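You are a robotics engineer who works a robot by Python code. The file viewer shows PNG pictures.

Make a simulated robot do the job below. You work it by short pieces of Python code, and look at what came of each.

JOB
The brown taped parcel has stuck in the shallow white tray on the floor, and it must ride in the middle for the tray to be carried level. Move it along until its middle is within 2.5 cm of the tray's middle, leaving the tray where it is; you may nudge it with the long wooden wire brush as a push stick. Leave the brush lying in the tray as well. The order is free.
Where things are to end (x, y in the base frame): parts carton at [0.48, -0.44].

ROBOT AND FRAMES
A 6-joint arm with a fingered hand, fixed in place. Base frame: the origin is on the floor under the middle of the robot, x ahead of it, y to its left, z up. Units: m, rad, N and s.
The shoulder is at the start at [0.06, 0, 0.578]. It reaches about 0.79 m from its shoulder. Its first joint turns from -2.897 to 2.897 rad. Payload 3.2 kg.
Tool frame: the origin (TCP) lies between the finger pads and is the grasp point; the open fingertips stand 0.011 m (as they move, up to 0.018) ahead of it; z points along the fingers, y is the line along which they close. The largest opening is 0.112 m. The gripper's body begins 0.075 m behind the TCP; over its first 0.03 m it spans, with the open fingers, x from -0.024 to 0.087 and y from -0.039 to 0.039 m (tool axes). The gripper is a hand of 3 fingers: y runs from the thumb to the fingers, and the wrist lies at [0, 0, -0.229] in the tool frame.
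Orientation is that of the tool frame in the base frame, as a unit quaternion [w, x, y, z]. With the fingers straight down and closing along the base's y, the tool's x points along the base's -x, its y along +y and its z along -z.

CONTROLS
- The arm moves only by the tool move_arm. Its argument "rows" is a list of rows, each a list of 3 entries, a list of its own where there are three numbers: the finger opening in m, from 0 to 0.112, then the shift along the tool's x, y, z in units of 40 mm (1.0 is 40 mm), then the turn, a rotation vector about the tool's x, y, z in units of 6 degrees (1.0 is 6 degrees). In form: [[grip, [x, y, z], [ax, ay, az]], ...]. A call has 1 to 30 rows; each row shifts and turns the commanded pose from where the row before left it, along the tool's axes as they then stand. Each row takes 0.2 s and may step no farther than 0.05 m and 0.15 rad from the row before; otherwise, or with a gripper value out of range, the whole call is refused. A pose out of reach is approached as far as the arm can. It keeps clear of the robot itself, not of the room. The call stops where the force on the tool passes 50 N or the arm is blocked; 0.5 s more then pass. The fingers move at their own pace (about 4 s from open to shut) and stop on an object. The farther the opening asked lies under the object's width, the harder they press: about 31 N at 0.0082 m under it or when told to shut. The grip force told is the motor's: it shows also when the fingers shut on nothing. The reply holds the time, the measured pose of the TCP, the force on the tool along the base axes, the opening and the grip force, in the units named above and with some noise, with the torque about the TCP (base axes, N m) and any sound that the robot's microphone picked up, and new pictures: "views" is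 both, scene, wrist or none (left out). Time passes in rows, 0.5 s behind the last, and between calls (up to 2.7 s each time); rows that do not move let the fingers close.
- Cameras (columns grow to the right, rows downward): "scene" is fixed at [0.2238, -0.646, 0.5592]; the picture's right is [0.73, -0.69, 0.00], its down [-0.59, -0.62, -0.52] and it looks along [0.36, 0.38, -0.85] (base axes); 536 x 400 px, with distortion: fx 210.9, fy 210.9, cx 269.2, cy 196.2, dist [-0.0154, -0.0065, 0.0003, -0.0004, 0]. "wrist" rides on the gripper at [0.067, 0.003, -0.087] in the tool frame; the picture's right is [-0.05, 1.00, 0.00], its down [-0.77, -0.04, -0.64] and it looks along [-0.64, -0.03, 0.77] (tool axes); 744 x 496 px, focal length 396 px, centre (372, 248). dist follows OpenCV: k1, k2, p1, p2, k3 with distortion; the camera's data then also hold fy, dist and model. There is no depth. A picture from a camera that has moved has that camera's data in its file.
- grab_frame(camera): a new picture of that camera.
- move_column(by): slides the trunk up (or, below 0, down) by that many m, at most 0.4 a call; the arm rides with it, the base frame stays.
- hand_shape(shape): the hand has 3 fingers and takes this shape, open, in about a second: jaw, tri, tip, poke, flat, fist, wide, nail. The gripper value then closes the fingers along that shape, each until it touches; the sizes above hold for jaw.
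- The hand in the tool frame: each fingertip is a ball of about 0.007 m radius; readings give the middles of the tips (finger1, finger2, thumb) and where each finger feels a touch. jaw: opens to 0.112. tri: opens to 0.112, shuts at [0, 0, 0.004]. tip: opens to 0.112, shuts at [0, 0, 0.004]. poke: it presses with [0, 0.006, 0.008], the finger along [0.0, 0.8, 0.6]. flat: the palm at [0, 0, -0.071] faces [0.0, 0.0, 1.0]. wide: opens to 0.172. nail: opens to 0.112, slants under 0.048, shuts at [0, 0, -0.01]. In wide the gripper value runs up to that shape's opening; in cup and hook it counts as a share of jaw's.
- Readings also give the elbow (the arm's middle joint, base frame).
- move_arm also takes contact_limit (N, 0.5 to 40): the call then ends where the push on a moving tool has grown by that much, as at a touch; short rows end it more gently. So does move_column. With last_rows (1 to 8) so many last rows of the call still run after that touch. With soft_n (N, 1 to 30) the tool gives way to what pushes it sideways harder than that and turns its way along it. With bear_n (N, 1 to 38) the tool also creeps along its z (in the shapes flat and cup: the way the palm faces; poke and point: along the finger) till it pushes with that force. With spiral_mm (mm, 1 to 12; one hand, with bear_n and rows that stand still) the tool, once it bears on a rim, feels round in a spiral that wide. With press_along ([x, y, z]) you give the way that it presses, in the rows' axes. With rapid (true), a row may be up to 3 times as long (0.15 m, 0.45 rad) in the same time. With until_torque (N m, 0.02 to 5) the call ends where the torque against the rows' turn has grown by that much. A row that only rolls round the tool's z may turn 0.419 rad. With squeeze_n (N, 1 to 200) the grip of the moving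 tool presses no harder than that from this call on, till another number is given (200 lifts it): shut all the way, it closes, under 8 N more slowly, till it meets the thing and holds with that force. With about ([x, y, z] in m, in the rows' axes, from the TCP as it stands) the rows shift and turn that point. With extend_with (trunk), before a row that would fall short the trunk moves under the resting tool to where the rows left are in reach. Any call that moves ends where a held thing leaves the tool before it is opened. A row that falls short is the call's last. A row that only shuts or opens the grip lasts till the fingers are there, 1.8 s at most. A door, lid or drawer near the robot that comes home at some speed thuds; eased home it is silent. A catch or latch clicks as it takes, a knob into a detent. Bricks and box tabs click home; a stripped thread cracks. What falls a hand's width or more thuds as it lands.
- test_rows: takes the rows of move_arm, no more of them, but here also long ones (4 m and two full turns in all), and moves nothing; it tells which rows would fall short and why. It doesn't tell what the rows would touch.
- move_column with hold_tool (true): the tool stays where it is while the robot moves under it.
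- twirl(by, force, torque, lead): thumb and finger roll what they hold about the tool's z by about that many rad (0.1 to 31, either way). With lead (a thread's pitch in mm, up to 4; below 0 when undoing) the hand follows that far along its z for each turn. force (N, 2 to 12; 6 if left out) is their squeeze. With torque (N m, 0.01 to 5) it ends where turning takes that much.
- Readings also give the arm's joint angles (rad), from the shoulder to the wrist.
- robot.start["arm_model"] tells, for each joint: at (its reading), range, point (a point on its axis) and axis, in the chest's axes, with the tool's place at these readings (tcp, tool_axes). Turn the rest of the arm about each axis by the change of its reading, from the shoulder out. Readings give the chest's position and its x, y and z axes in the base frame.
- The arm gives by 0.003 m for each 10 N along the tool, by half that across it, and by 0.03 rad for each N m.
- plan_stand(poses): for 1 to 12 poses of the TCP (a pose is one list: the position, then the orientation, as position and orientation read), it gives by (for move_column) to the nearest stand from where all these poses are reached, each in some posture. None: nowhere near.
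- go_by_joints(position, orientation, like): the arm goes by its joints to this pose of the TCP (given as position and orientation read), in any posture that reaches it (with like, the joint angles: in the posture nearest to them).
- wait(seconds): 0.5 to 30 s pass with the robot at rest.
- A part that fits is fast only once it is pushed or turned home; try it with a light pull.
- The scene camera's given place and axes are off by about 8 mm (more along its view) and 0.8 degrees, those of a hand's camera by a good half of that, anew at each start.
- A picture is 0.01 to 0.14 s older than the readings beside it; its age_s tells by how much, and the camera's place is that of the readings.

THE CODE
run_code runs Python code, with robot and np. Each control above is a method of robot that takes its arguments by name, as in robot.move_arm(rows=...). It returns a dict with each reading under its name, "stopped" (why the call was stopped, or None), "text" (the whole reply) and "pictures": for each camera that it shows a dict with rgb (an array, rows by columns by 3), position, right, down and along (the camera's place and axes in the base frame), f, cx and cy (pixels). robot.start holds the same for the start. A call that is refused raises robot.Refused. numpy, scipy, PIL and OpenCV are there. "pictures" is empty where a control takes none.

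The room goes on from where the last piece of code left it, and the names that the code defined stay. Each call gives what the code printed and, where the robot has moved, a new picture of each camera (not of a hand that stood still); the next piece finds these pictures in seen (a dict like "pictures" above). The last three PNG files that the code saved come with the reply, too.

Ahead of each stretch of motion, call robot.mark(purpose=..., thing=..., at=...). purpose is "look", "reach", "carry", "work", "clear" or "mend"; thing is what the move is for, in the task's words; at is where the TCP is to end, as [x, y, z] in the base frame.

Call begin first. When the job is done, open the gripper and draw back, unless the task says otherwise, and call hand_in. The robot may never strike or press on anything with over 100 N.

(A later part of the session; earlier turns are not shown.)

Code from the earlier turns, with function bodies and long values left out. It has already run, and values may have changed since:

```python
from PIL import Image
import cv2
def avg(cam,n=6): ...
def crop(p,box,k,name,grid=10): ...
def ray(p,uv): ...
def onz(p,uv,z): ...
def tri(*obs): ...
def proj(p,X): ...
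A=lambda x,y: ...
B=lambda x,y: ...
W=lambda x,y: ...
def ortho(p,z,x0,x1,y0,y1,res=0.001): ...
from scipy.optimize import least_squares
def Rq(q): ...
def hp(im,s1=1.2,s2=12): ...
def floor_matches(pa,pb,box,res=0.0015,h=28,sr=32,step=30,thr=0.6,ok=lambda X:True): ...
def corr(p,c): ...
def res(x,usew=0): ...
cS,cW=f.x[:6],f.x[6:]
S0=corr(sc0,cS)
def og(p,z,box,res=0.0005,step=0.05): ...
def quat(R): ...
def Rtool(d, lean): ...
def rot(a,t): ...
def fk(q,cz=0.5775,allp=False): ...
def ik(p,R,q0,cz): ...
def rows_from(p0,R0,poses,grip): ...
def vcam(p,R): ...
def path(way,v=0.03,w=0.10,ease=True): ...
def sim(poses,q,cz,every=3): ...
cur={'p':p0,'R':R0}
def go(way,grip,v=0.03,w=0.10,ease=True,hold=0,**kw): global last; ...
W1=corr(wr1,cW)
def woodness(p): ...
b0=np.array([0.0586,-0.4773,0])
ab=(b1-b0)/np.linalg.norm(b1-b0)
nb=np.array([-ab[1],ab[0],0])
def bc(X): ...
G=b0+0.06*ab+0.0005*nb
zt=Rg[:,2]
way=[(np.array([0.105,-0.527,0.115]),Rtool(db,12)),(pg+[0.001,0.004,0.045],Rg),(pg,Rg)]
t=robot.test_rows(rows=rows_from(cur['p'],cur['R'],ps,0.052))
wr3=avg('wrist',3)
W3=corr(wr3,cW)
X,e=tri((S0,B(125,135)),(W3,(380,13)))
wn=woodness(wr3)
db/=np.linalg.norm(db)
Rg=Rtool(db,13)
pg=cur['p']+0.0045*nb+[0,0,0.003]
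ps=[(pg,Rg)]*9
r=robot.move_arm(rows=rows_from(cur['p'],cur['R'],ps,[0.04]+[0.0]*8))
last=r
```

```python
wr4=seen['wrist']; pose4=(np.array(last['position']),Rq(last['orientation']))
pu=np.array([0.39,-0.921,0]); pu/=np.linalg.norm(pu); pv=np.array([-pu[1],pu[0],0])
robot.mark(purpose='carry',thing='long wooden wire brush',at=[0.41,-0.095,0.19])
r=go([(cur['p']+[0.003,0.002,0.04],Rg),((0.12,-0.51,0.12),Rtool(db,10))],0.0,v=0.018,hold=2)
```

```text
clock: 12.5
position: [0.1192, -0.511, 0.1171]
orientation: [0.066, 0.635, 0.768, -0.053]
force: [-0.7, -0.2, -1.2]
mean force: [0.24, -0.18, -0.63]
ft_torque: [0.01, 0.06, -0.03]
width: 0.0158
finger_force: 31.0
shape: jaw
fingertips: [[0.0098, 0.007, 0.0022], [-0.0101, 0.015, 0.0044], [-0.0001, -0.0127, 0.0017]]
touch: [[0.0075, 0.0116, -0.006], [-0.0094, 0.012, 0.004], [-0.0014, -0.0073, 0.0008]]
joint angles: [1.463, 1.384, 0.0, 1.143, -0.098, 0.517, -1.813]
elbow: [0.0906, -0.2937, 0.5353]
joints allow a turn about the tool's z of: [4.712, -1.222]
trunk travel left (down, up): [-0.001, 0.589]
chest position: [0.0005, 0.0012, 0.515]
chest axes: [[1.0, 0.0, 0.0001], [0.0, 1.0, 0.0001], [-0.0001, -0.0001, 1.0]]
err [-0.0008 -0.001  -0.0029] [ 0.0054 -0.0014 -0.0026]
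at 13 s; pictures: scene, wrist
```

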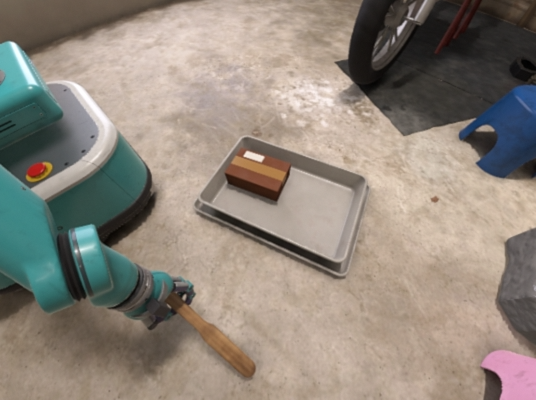

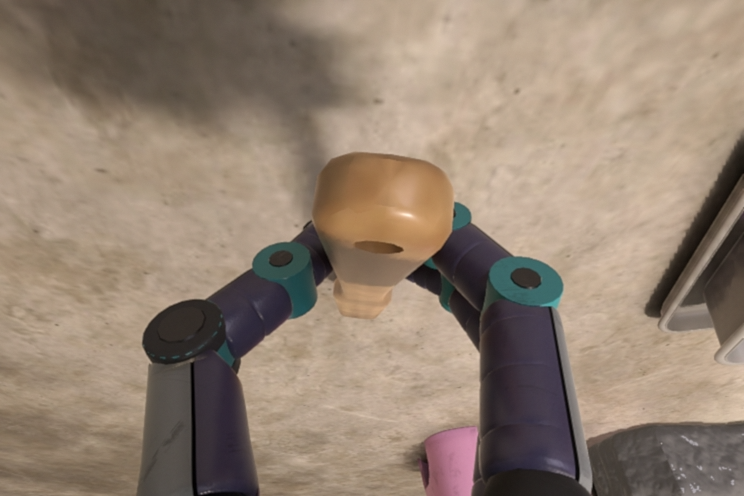

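```python
wr5=avg('wrist',3); sc5=avg('scene',4); W5=corr(wr5,cW)
crop(sc5,(140,270,270,390),8,'a.png'); crop(wr5,(240,130,520,340),4,'b.png',20)
print(tri((S0,(251,377)),(W5,(360,317))))
print('hole in wr4',bc(onz(corr(wr4,cW),(352,116.5),0.043)))
```

```text
(array([ 0.1358, -0.6954,  0.0335]), np.float64(0.003753579592712834))
hole in wr4 [0.0063 0.005  0.043 ]
at 13 s; pictures: a.png, b.png
```

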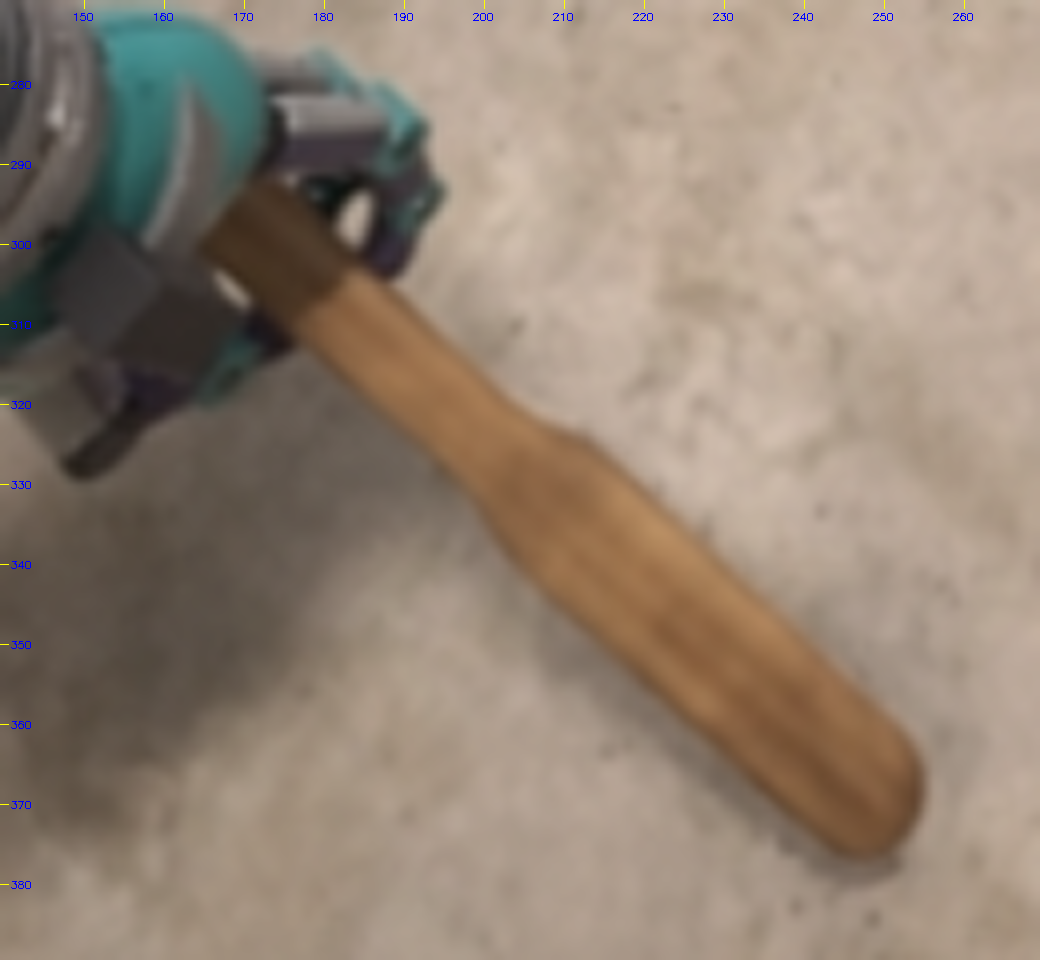

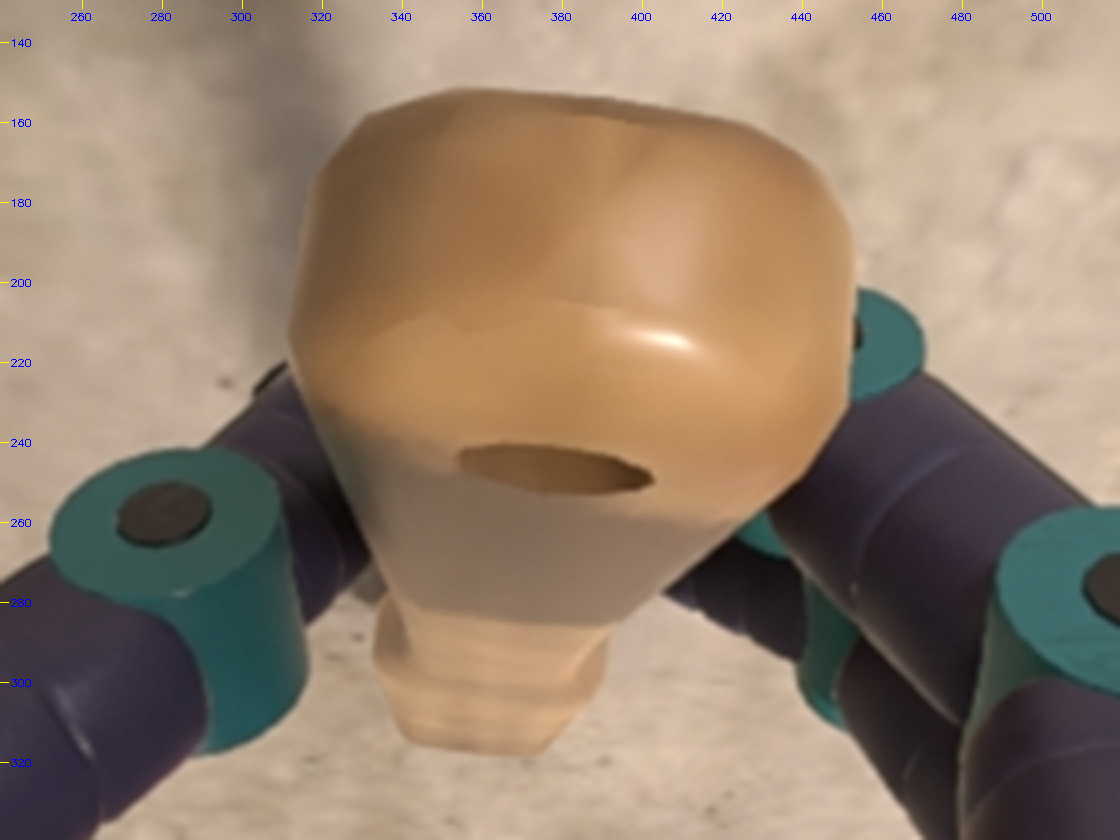

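```python
robot.mark(purpose='mend',thing='long wooden wire brush',at=[0.114,-0.468,0.030])
d2=np.array([0.14,-0.99])
r=go([((0.116,-0.483,0.072),Rtool(d2,10)),((0.114,-0.468,0.030),Rtool(d2,10))],0.0,v=0.014,hold=2,squeeze_n=12,contact_limit=8)
```

```text
clock: 14.5
position: [0.1156, -0.4869, 0.0848]
orientation: [0.066, 0.647, 0.757, -0.055]
force: [0.3, -0.1, -0.9]
ft_torque: [0.0, 0.02, 0.05]
width: 0.0018
finger_force: 4.8
shape: jaw
fingertips: [[0.0096, 0.0062, 0.0038], [-0.0099, 0.0096, 0.0034], [0.0008, -0.0065, 0.003]]
joint angles: [1.461, 1.428, 0.0, 1.218, -0.065, 0.374, -1.74]
elbow: [0.0933, -0.2961, 0.522]
joints allow a turn about the tool's z of: [4.712, -1.222]
trunk travel left (down, up): [0.002, 0.592]
chest position: [0.0005, 0.0012, 0.515]
chest axes: [[1.0, 0.0, 0.0001], [0.0, 1.0, 0.0001], [-0.0001, -0.0001, 1.0]]
stopped in row 5: the held thing left the tool; the commanded pose is now the measured one
err [ 0.0016 -0.0189  0.0548] [ 0.0027 -0.0018  0.0161]
at 14 s; pictures: scene, wrist
```

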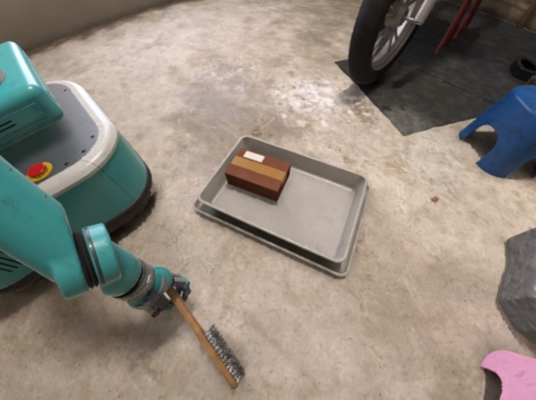

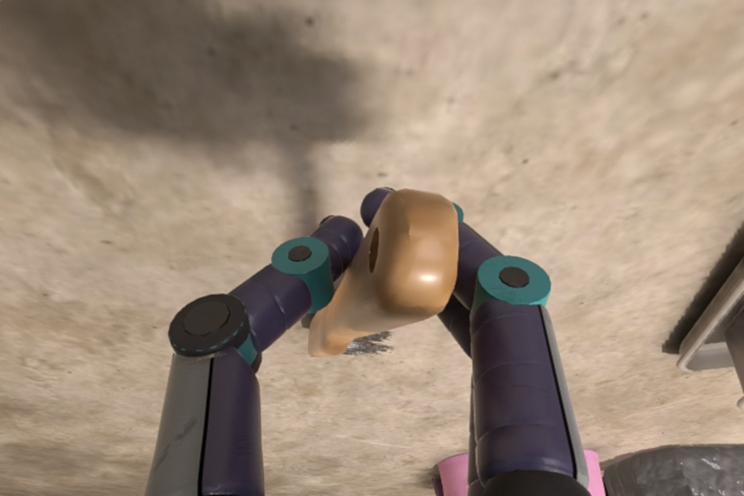

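```python
tip=onz(S0,(235,388),0.015); print(tip)
d3=(tip-cur['p'])[:2]; d3/=np.linalg.norm(d3); print(d3)
d3h=d3+np.array([0.08,0])
pe=np.array([0.117,-0.472,0.018])
robot.mark(purpose='mend',thing='long wooden wire brush',at=pe.tolist())
ps=path([(cur['p'],cur['R']),(pe,Rtool(d3h,5))],0.011,0.05)
sim(ps,np.array(last['joint angles']),0.515,3)
gs=[0.002]*len(ps)+[0.002,0.012,0.016,0.02,0.024,0.028,0.033,0.038,0.04]
ps+=[ps[-1]]*9
r=robot.move_arm(rows=rows_from(cur['p'],cur['R'],ps,gs)); last=r; print(r['text'])
cur['p'],cur['R']=(np.array(r['position']),Rq(r['orientation'])) if r['stopped'] else ps[-1]
```

```text
[ 0.094  -0.6889  0.015 ]
[-0.1064 -0.9943]
0 [ 0.1157 -0.4862  0.0816] [ 1.46  1.44  1.21 -0.07  0.38 -1.73] 0.0
3 [ 0.1162 -0.4805  0.0562] [ 1.45  1.52  1.11 -0.11  0.43 -1.63] 0.0
6 [ 0.1168 -0.4741  0.0275] [ 1.45  1.63  0.98 -0.15  0.5  -1.55] 0.0
8 [ 0.117 -0.472  0.018] [ 1.44  1.67  0.92 -0.17  0.53 -1.53] 0.0
clock: 20.2
position: [0.1156, -0.4735, 0.0177]
orientation: [0.033, 0.714, 0.698, -0.031]
force: [-0.6, -0.1, -0.7]
mean force: [-0.04, 0.16, -0.13]
ft_torque: [0.02, -0.01, -0.01]
width: 0.0399
finger_force: 0.0
shape: jaw
fingertips: [[0.0097, 0.0274, 0.0042], [-0.0105, 0.0275, 0.0036], [0.0003, -0.0267, 0.0033]]
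joint angles: [1.447, 1.674, 0.0, 0.918, -0.159, 0.532, -1.539]
elbow: [0.0981, -0.289, 0.4523]
joints allow a turn about the tool's z of: [4.538, -1.396]
trunk travel left (down, up): [0.002, 0.592]
chest position: [0.0005, 0.0013, 0.515]
chest axes: [[1.0, 0.0, 0.0001], [0.0, 1.0, 0.0], [-0.0001, 0.0, 1.0]]
at 20 s; pictures: scene, wrist
```

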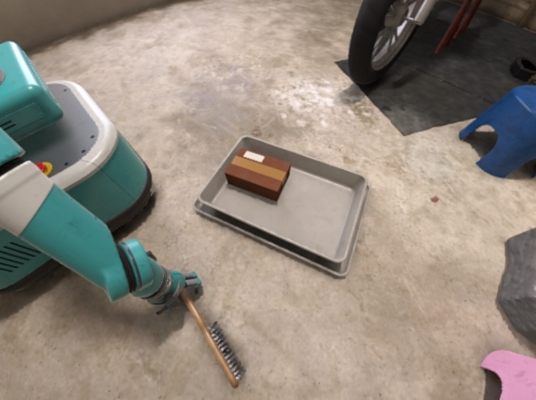

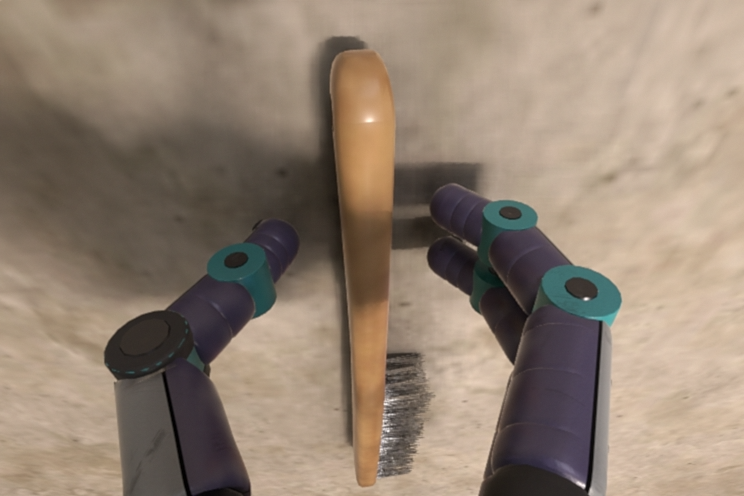

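```python
wr6=avg('wrist',3); sc6=avg('scene',5); W6=corr(wr6,cW); S6=corr(sc6,cS)
box=(0.04,0.18,-0.72,-0.40)
Image.fromarray(np.hstack([og(S6,0.016,box,0.0003,0.02),og(W6,0.016,box,0.0003,0.02),og(W6,0.028,box,0.0003,0.02)])).save('a.png')
crop(sc6,(140,260,270,395),8,'b.png'); crop(wr6,(300,30,460,496),3,'c.png',20)
```

```text
at 20 s; pictures: a.png, b.png, c.png
```

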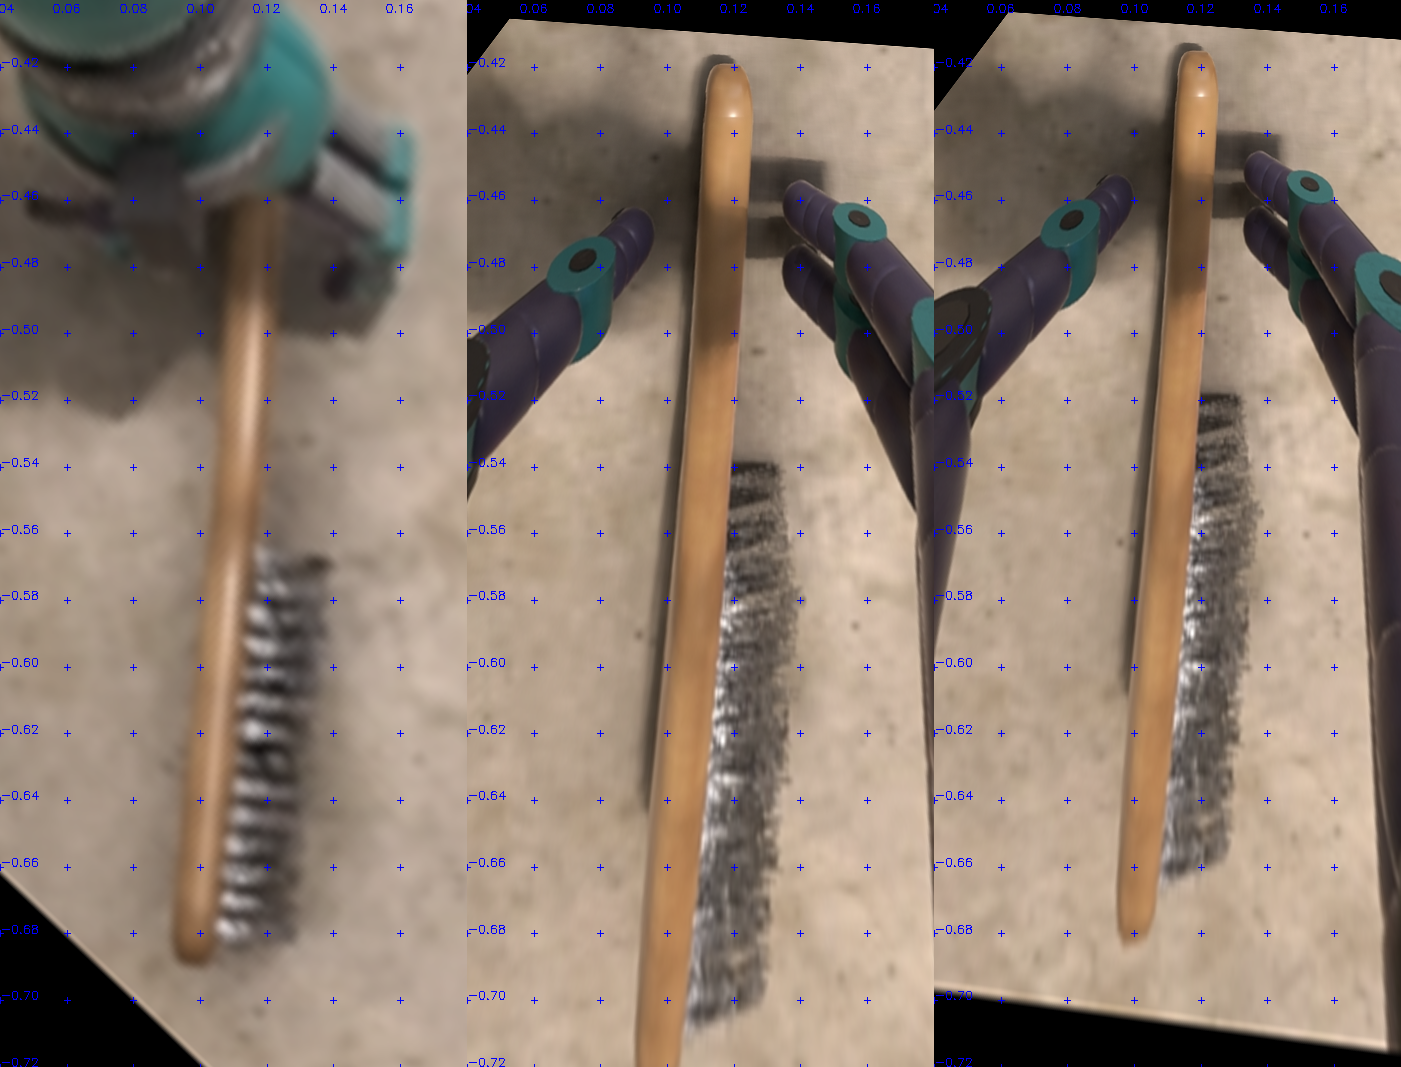

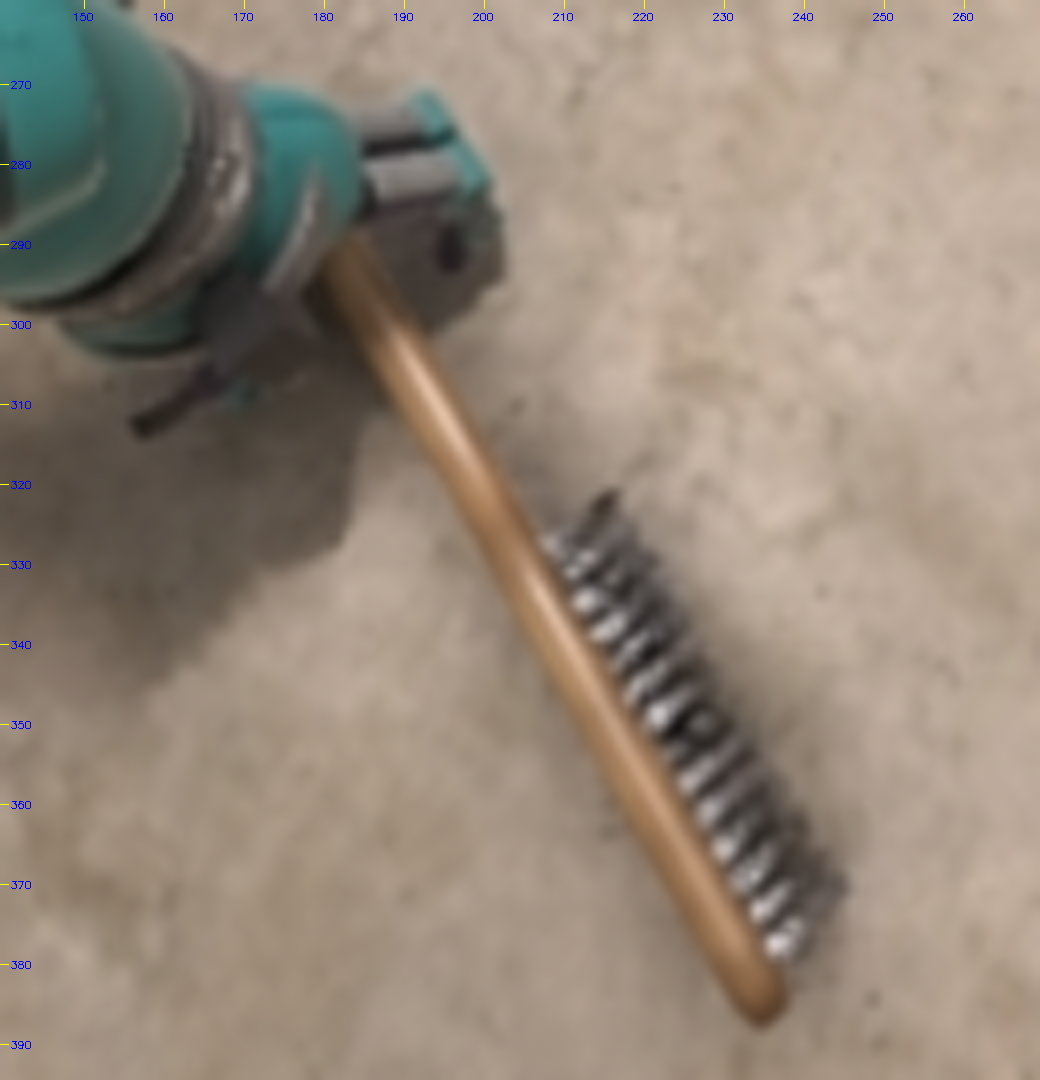

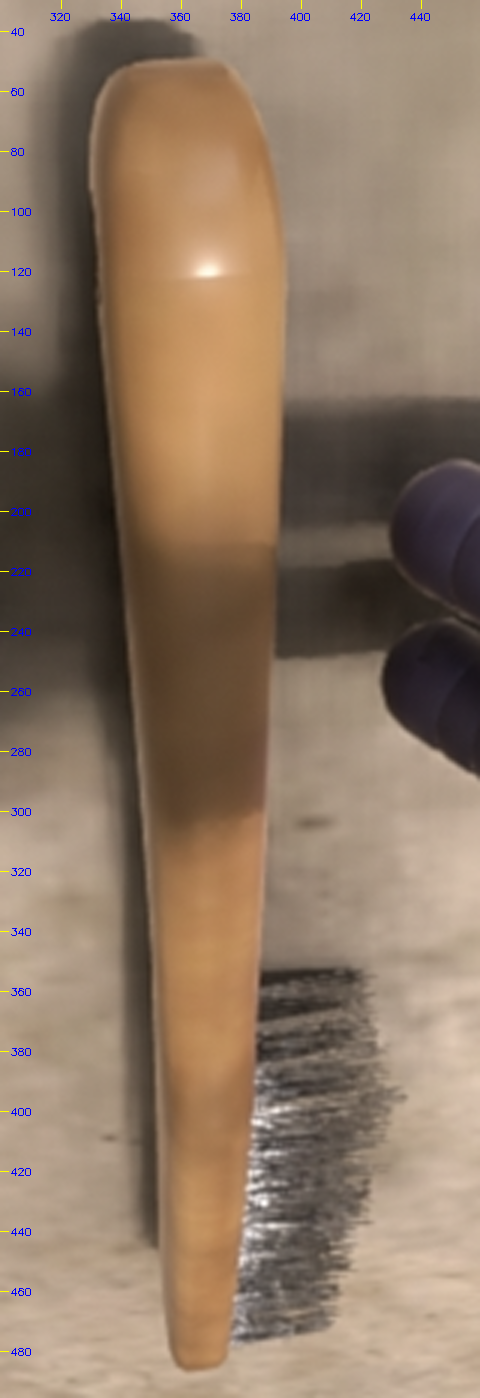

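```python
d4=np.array([-0.072,-0.997,0]); d4/=np.linalg.norm(d4); LG=4.0
Rg=Rtool(d4,LG); pg=cur['p']+0.024*d4+0.001*Rg[:,1]; pg[2]=0.021
ps=path([(cur['p'],cur['R']),(pg,Rg)],0.012,0.05)
sim(ps,np.array(last['joint angles']),0.515,2)
gs=list(np.linspace(0.038,0.028,len(ps)))+[0.0]*7; ps+=[ps[-1]]*7
rows=rows_from(cur['p'],cur['R'],ps,gs); t=robot.test_rows(rows=rows); print(t['text'])
if t['text'].startswith('every'):
    robot.mark(purpose='mend',thing='long wooden wire brush',at=pg.tolist())
    r=robot.move_arm(rows=rows,squeeze_n=200); last=r; print(r['text'])
    cur['p'],cur['R']=(np.array(r['position']),Rq(r['orientation'])) if r['stopped'] else ps[-1]
```

```text
0 [ 0.1169 -0.4747  0.0183] [ 1.45  1.68  0.89 -0.17  0.56 -1.53] 0.0
2 [ 0.1165 -0.488   0.02  ] [ 1.45  1.74  0.74 -0.2   0.69 -1.55] 0.0
4 [ 0.1163 -0.496   0.021 ] [ 1.45  1.79  0.61 -0.23  0.79 -1.57] 0.0
every row is in reach
fingertips at the last pose, as now bent (base frame): [[0.144, -0.489, 0.016], [0.142, -0.509, 0.018], [0.089, -0.495, 0.018]]
clock: 23.8
position: [0.1151, -0.4967, 0.0209]
orientation: [0.024, 0.732, 0.68, -0.027]
force: [1.2, 1.1, -0.1]
mean force: [-0.11, -0.02, -0.13]
ft_torque: [0.01, -0.01, 0.04]
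width: 0.0103
finger_force: 31.0
shape: jaw
fingertips: [[0.0097, 0.0105, 0.0042], [-0.0102, 0.0107, 0.0046], [-0.0007, -0.0113, 0.002]]
touch: [[0.0102, 0.0067, 0.0043], [-0.0094, 0.0071, 0.0039], [-0.0001, -0.0071, 0.0025]]
joint angles: [1.454, 1.791, 0.0, 0.602, -0.229, 0.787, -1.567]
elbow: [0.0946, -0.2785, 0.4189]
joints allow a turn about the tool's z of: [4.538, -1.396]
trunk travel left (down, up): [0.002, 0.592]
chest position: [0.0005, 0.0012, 0.515]
chest axes: [[1.0, 0.0, 0.0001], [0.0, 1.0, 0.0001], [-0.0001, -0.0001, 1.0]]
at 24 s; pictures: scene, wrist
```

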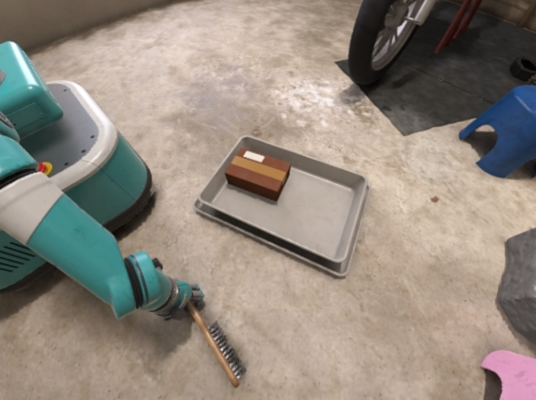

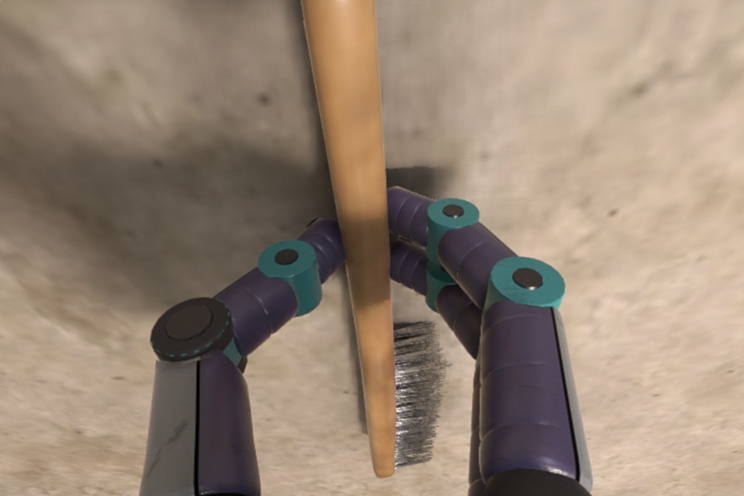

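```python
wr7=seen['wrist']; sc7=avg('scene',4); pose7=(np.array(last['position']),Rq(last['orientation']))
robot.mark(purpose='carry',thing='long wooden wire brush',at=[0.41,-0.11,0.21])
r=go([(cur['p']+[0.004,0.006,0.05],Rg)],0.0,v=0.012,hold=2)
```

```text
clock: 25.8
position: [0.1197, -0.4916, 0.0713]
orientation: [0.023, 0.732, 0.68, -0.026]
force: [-0.2, -0.6, -1.2]
mean force: [0.02, 0.16, -0.63]
ft_torque: [0.09, -0.03, 0.01]
width: 0.0103
finger_force: 31.1
shape: jaw
fingertips: [[0.0097, 0.0105, 0.0042], [-0.0102, 0.0107, 0.0046], [-0.0007, -0.0113, 0.002]]
touch: [[0.0102, 0.007, 0.004], [-0.0103, 0.0068, 0.004], [0.0, -0.0061, 0.0035]]
joint angles: [1.442, 1.541, 0.0, 0.969, -0.199, 0.656, -1.513]
elbow: [0.097, -0.2922, 0.4887]
joints allow a turn about the tool's z of: [4.538, -1.396]
trunk travel left (down, up): [0.002, 0.592]
chest position: [0.0005, 0.0012, 0.515]
chest axes: [[1.0, 0.0, 0.0], [0.0, 1.0, 0.0002], [0.0, -0.0002, 1.0]]
err [-0.0006 -0.0016  0.0003] [ 0.0005  0.0017 -0.0016]
at 26 s; pictures: scene, wrist
```

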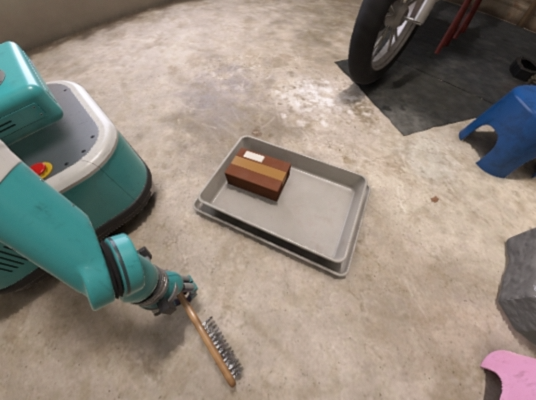

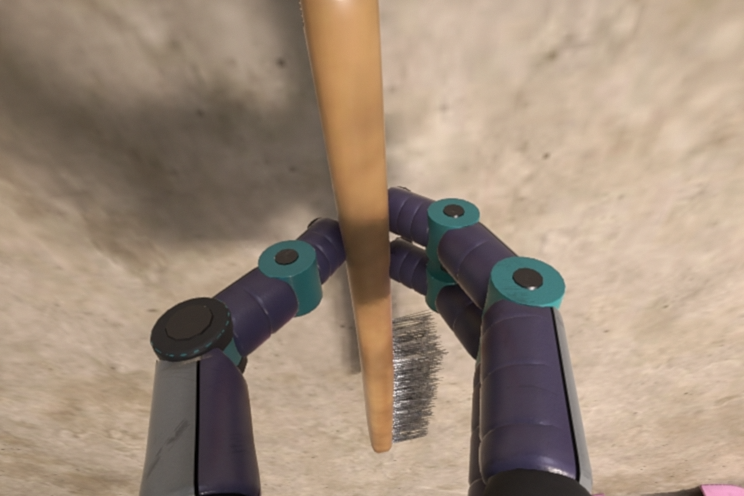

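```python
def tipv(p):
    wn=woodness(p)[:,350:420]>0.36
    n,lab=cv2.connectedComponents(wn.astype('u1')); k=lab[230,15]; vs,us=np.where(lab==k); v=vs.max()
    return 350+us[vs>=v-3].mean(),v
print(tipv(wr7),tipv(seen['wrist']))
r=robot.wait(seconds=1.0); print(r['text'])
print(tipv(robot.grab_frame(camera='wrist')['pictures']['wrist']))
```

```text
(np.float64(383.33962264150944), np.int64(477)) (np.float64(380.54347826086956), np.int64(452))
clock: 26.8
position: [0.1197, -0.4917, 0.0712]
orientation: [0.023, 0.732, 0.68, -0.026]
force: [-0.1, 0.4, -1.8]
mean force: [-0.01, 0.27, -1.1]
ft_torque: [0.1, 0.03, 0.02]
width: 0.0103
finger_force: 30.9
shape: jaw
fingertips: [[0.0097, 0.0105, 0.0042], [-0.0102, 0.0107, 0.0046], [-0.0007, -0.0113, 0.002]]
touch: [[0.0101, 0.0066, 0.004], [-0.0104, 0.0079, 0.0042], [-0.0008, -0.0067, 0.0034]]
joint angles: [1.442, 1.541, 0.0, 0.969, -0.199, 0.658, -1.513]
elbow: [0.097, -0.2922, 0.4887]
trunk travel left (down, up): [0.002, 0.592]
chest position: [0.0005, 0.0012, 0.515]
chest axes: [[1.0, 0.0, 0.0], [0.0, 1.0, 0.0002], [0.0, -0.0002, 1.0]]
(np.float64(381.3137254901961), np.int64(450))
at 27 s; pictures: scene, wrist
```

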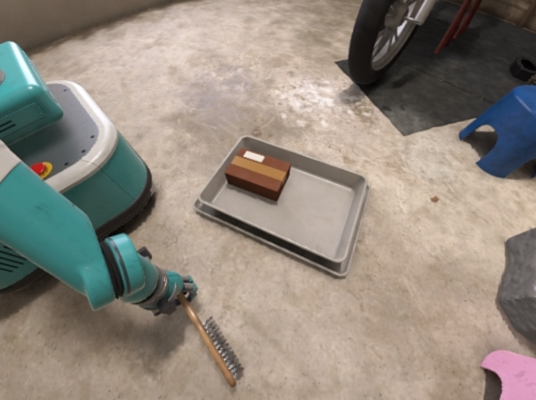

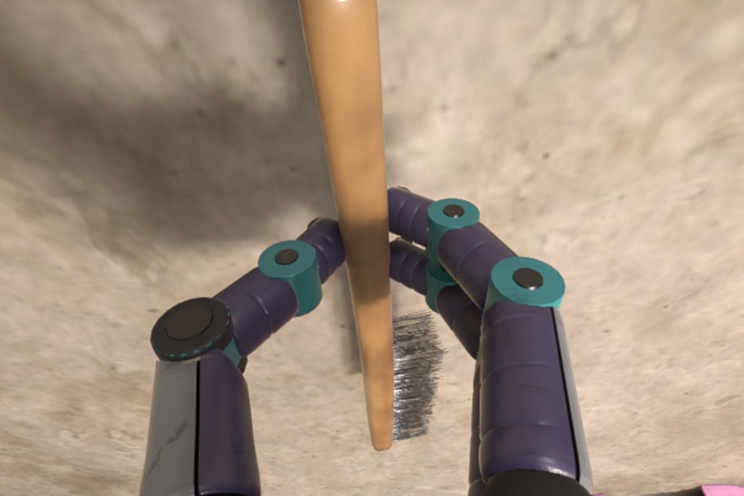

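```python
crop(sc7,(200,330,270,395),12,'a.png')
gT=np.array([0,0,0.004])
S7=corr(sc7,cS); g7=pose7[0]+pose7[1]@gT
wn=woodness(sc7)>0.36; vs,us=np.where(wn[360:395,215:255]); Pw=np.array([onz(S7,(u+215,v+360),0.016) for u,v in zip(us,vs)])
sd=(Pw-g7)@d4; tip7=Pw[sd>sd.max()-0.003].mean(0); LB=sd.max()+0.001; print(tip7,LB,pose7[1].T@(tip7-pose7[0]))
def bframe(ang,yaw):
    # brush axes in the tool frame: a toward the tip, n up along the head's width, b toward the bristles
    a=np.array([-np.cos(ang),0,np.sin(ang)]); n=np.array([-np.sin(ang),0,-np.cos(ang)]); b=np.array([0,1.,0])
    return np.cos(yaw)*a+np.sin(yaw)*b,n,np.cos(yaw)*b-np.sin(yaw)*a
CT=vcam(np.zeros(3),np.eye(3))
th=np.linspace(0,np.pi/2,20)
def tip_pred(ang,yaw):
    a,n,b=bframe(ang,yaw); P=gT+np.outer(LB-0.011+0.011*np.cos(th),a)+np.outer(0.004+0.011*np.sin(th),n)
    uv=proj(CT,P); return uv[uv[:,1].argmax()]
def fitb(p):
    o=np.array(tipv(p),float)+[0,0.5]; return least_squares(lambda x:tip_pred(*x)-o,[0.1,0]).x
print(np.degrees(fitb(wr7)),np.degrees(fitb(seen['wrist'])))
ang,yaw=fitb(seen['wrist']); ang+=np.radians(LG)-fitb(wr7)[0]
dp=np.array([np.sin(np.radians(10)),-np.cos(np.radians(10)),0])
Rp=Rtool(dp,np.degrees(ang)+1-30)
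a,n,b=bframe(ang+np.radians(1),yaw)
back=np.array([0.4438,-0.2645,0.067]); tipt=back+0.009*pv-0.004*dp+[0,0,0.03]
ph=tipt-Rp@(gT+LB*a); print(ph)
way=[(np.array([0.20,-0.445,0.165]),Rtool((0,-1),0)),(np.array([0.365,-0.29,0.215]),Rtool((0.1,-1),-10)),(ph,Rp)]
ps=path([(cur['p'],cur['R'])]+way,0.028)
sim(ps,np.array(last['joint angles']),0.515,3)
print(np.array([p+R@(gT+LB*a) for p,R in ps])[::2])
print(robot.test_rows(rows=rows_from(cur['p'],cur['R'],ps,0.))['text'])
```

```text
[ 0.1001 -0.6876  0.016 ] 0.19379547698535435 [-0.1907 -0.0009  0.0187]
[4.9791 0.2055] [ 9.7976 -0.0532]
[ 0.4227 -0.0931  0.1977]
0 [ 0.1254 -0.4879  0.0791] [ 1.43  1.51  1.01 -0.19  0.65 -1.51] 0.0
3 [ 0.1684 -0.4654  0.1384] [ 1.34  1.3   1.23 -0.19  0.68 -1.48] 0.0
6 [ 0.222  -0.4298  0.1757] [ 1.21  1.17  1.35 -0.18  0.74 -1.43] 0.0
9 [ 0.2871 -0.3799  0.1993] [ 1.05  1.1   1.41 -0.16  0.82 -1.36] 0.0
12 [ 0.346  -0.3198  0.2132] [ 0.88  1.06  1.45 -0.11  0.88 -1.29] 0.0
15 [ 0.3818 -0.254   0.2146] [ 0.74  1.04  1.51 -0.03  0.89 -1.25] 0.0
18 [ 0.4082 -0.1781  0.2103] [ 0.59  1.03  1.59  0.08  0.87 -1.21] 0.0
21 [ 0.4219 -0.1029  0.1996] [ 0.45  1.04  1.66  0.23  0.82 -1.2 ] 0.0
22 [ 0.4227 -0.0931  0.1977] [ 0.43  1.04  1.66  0.25  0.81 -1.21] 0.0
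[[ 0.1123 -0.6804  0.0545]
 [ 0.1436 -0.667   0.0888]
 [ 0.1827 -0.6461  0.1202]
 [ 0.2244 -0.6199  0.1341]
 [ 0.2717 -0.5861  0.143 ]
 [ 0.3194 -0.5464  0.1484]
 [ 0.361  -0.5027  0.1488]
 [ 0.3902 -0.4566  0.1428]
 [ 0.4134 -0.4056  0.1333]
 [ 0.4329 -0.3494  0.1216]
 [ 0.447  -0.2888  0.1063]
 [ 0.4514 -0.2571  0.097 ]]
every row is in reach
fingertips at the last pose, as now bent (base frame): [[0.43, -0.081, 0.197], [0.434, -0.099, 0.19], [0.411, -0.094, 0.196]]
at 27 s; pictures: scene, wrist, a.png
```

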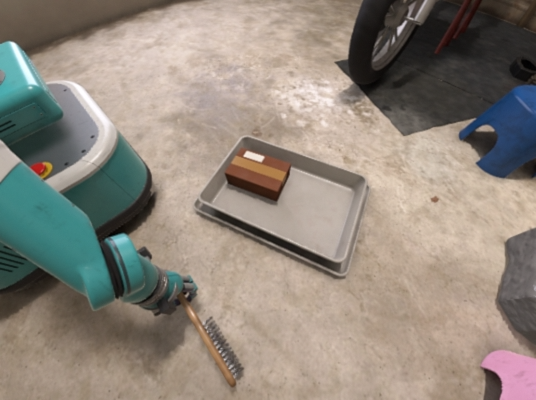

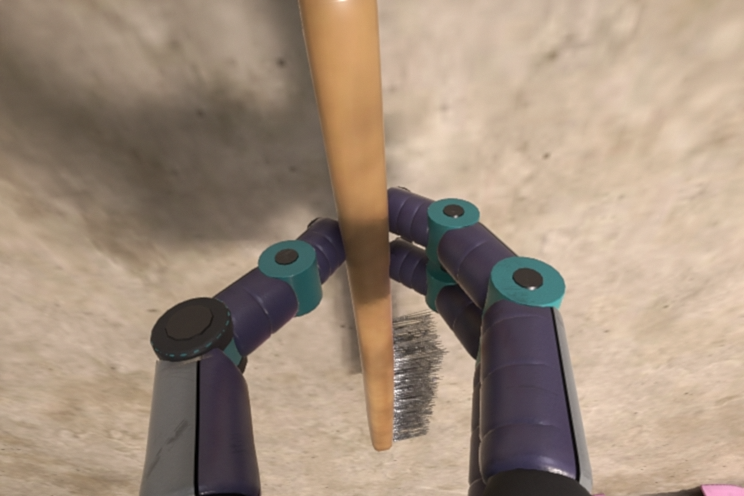

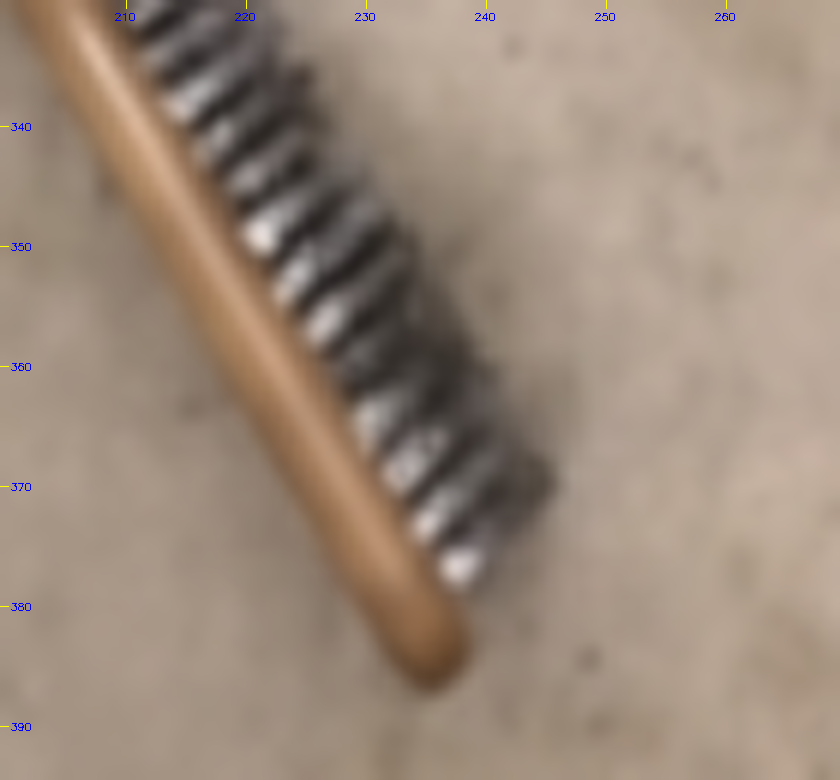

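```python
way[-1]=(ph+[0,0,0.007],Rp)
robot.mark(purpose='carry',thing='long wooden wire brush',at=way[-1][0].tolist())
r=go(way,0.0,v=0.028)
```

```text
clock: 31.9
position: [0.4237, -0.0928, 0.2046]
orientation: [-0.136, 0.634, 0.754, 0.109]
force: [0.3, 0.2, -1.2]
ft_torque: [0.09, 0.01, 0.0]
width: 0.0103
finger_force: 31.1
shape: jaw
fingertips: [[0.0097, 0.0105, 0.0042], [-0.0102, 0.0107, 0.0046], [-0.0007, -0.0113, 0.002]]
touch: [[0.0104, 0.0063, 0.0033], [-0.0092, 0.0066, 0.0038], [0.0, -0.006, 0.0031]]
joint angles: [0.422, 1.028, 0.0, 1.662, 0.229, 0.827, -1.187]
elbow: [0.3054, -0.1122, 0.6384]
joints allow a turn about the tool's z of: [4.189, -1.745]
trunk travel left (down, up): [0.002, 0.592]
chest position: [0.0005, 0.0013, 0.515]
chest axes: [[1.0, 0.0, 0.0], [0.0, 1.0, 0.0], [0.0, 0.0, 1.0]]
err [ 0.001   0.0003 -0.0001] [-0.0035  0.0076 -0.0006]
at 32 s; pictures: scene, wrist
```

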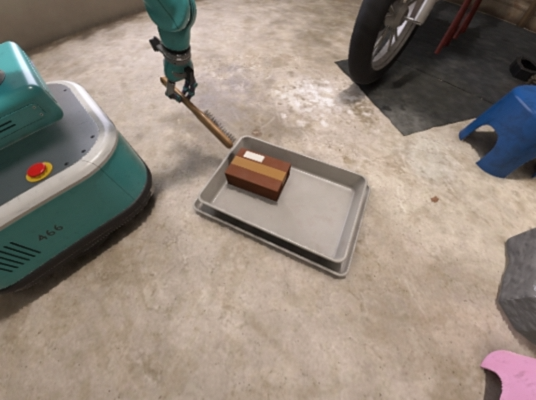

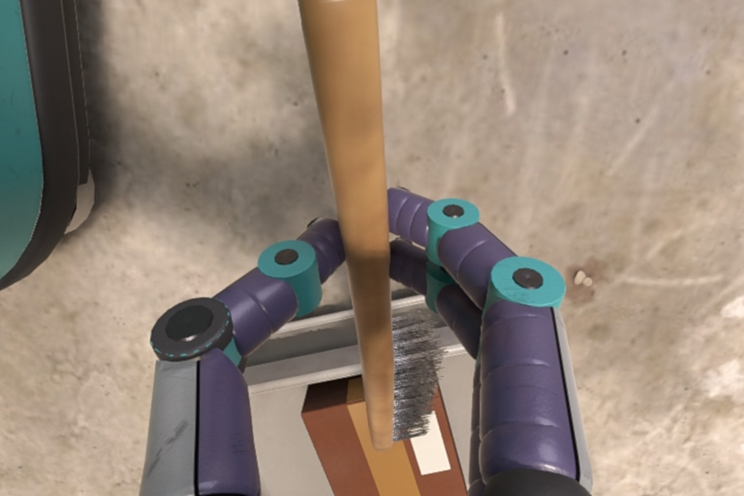

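```python
wr8=avg('wrist',3); sc8=avg('scene',6); W8=corr(wr8,cW); S8=corr(sc8,cS); pose8=(np.array(last['position']),Rq(last['orientation']))
def outline(p,R,ang,yaw=0):
    a,n,b=bframe(ang,yaw); t=np.linspace(0,np.pi/2,6)
    sn=[(0.07,0.0165)]+[(LB-0.011+0.011*np.cos(x),0.004+0.011*np.sin(x)) for x in t[::-1]]
    sn+= [(x,-y) for x,y in sn[::-1]]
    return np.array([p+R@(gT+x*a+y*n-0.005*b) for x,y in sn])
def draw(p,box,k,name,polys):
    x0,y0,x1,y1=box; im=np.ascontiguousarray(cv2.resize(p['rgb'][y0:y1,x0:x1],None,fx=k,fy=k,interpolation=cv2.INTER_CUBIC))
    for P in polys:
        uv=((proj(p,P)-[x0,y0]+.5)*k).astype(int)
        for q in uv: cv2.circle(im,tuple(int(c) for c in q),2,(0,255,255),-1)
    Image.fromarray(im).save(name)
ptop=np.array([[0.394,-0.2846,0.066],[0.4594,-0.4411,0.066],[0.559,-0.399,0.066],[0.494,-0.2433,0.066]])
ol=outline(*pose8,ang); print(ol[[3,6,7,10,12]])
draw(S8,(185,100,295,205),11,'a.png',[ol,ptop]); draw(W8,(235,285,495,496),5,'b.png',[ol,ptop])
print(proj(W8,[0.6177,-0.1711,0]))
```

```text
[[ 0.4476 -0.2618  0.1208]
 [ 0.4475 -0.2615  0.1108]
 [ 0.4468 -0.2577  0.1038]
 [ 0.4453 -0.2496  0.0982]
 [ 0.4441 -0.243   0.0995]]
[[585.8928 281.9766]]
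at 32 s; pictures: a.png, b.png
```

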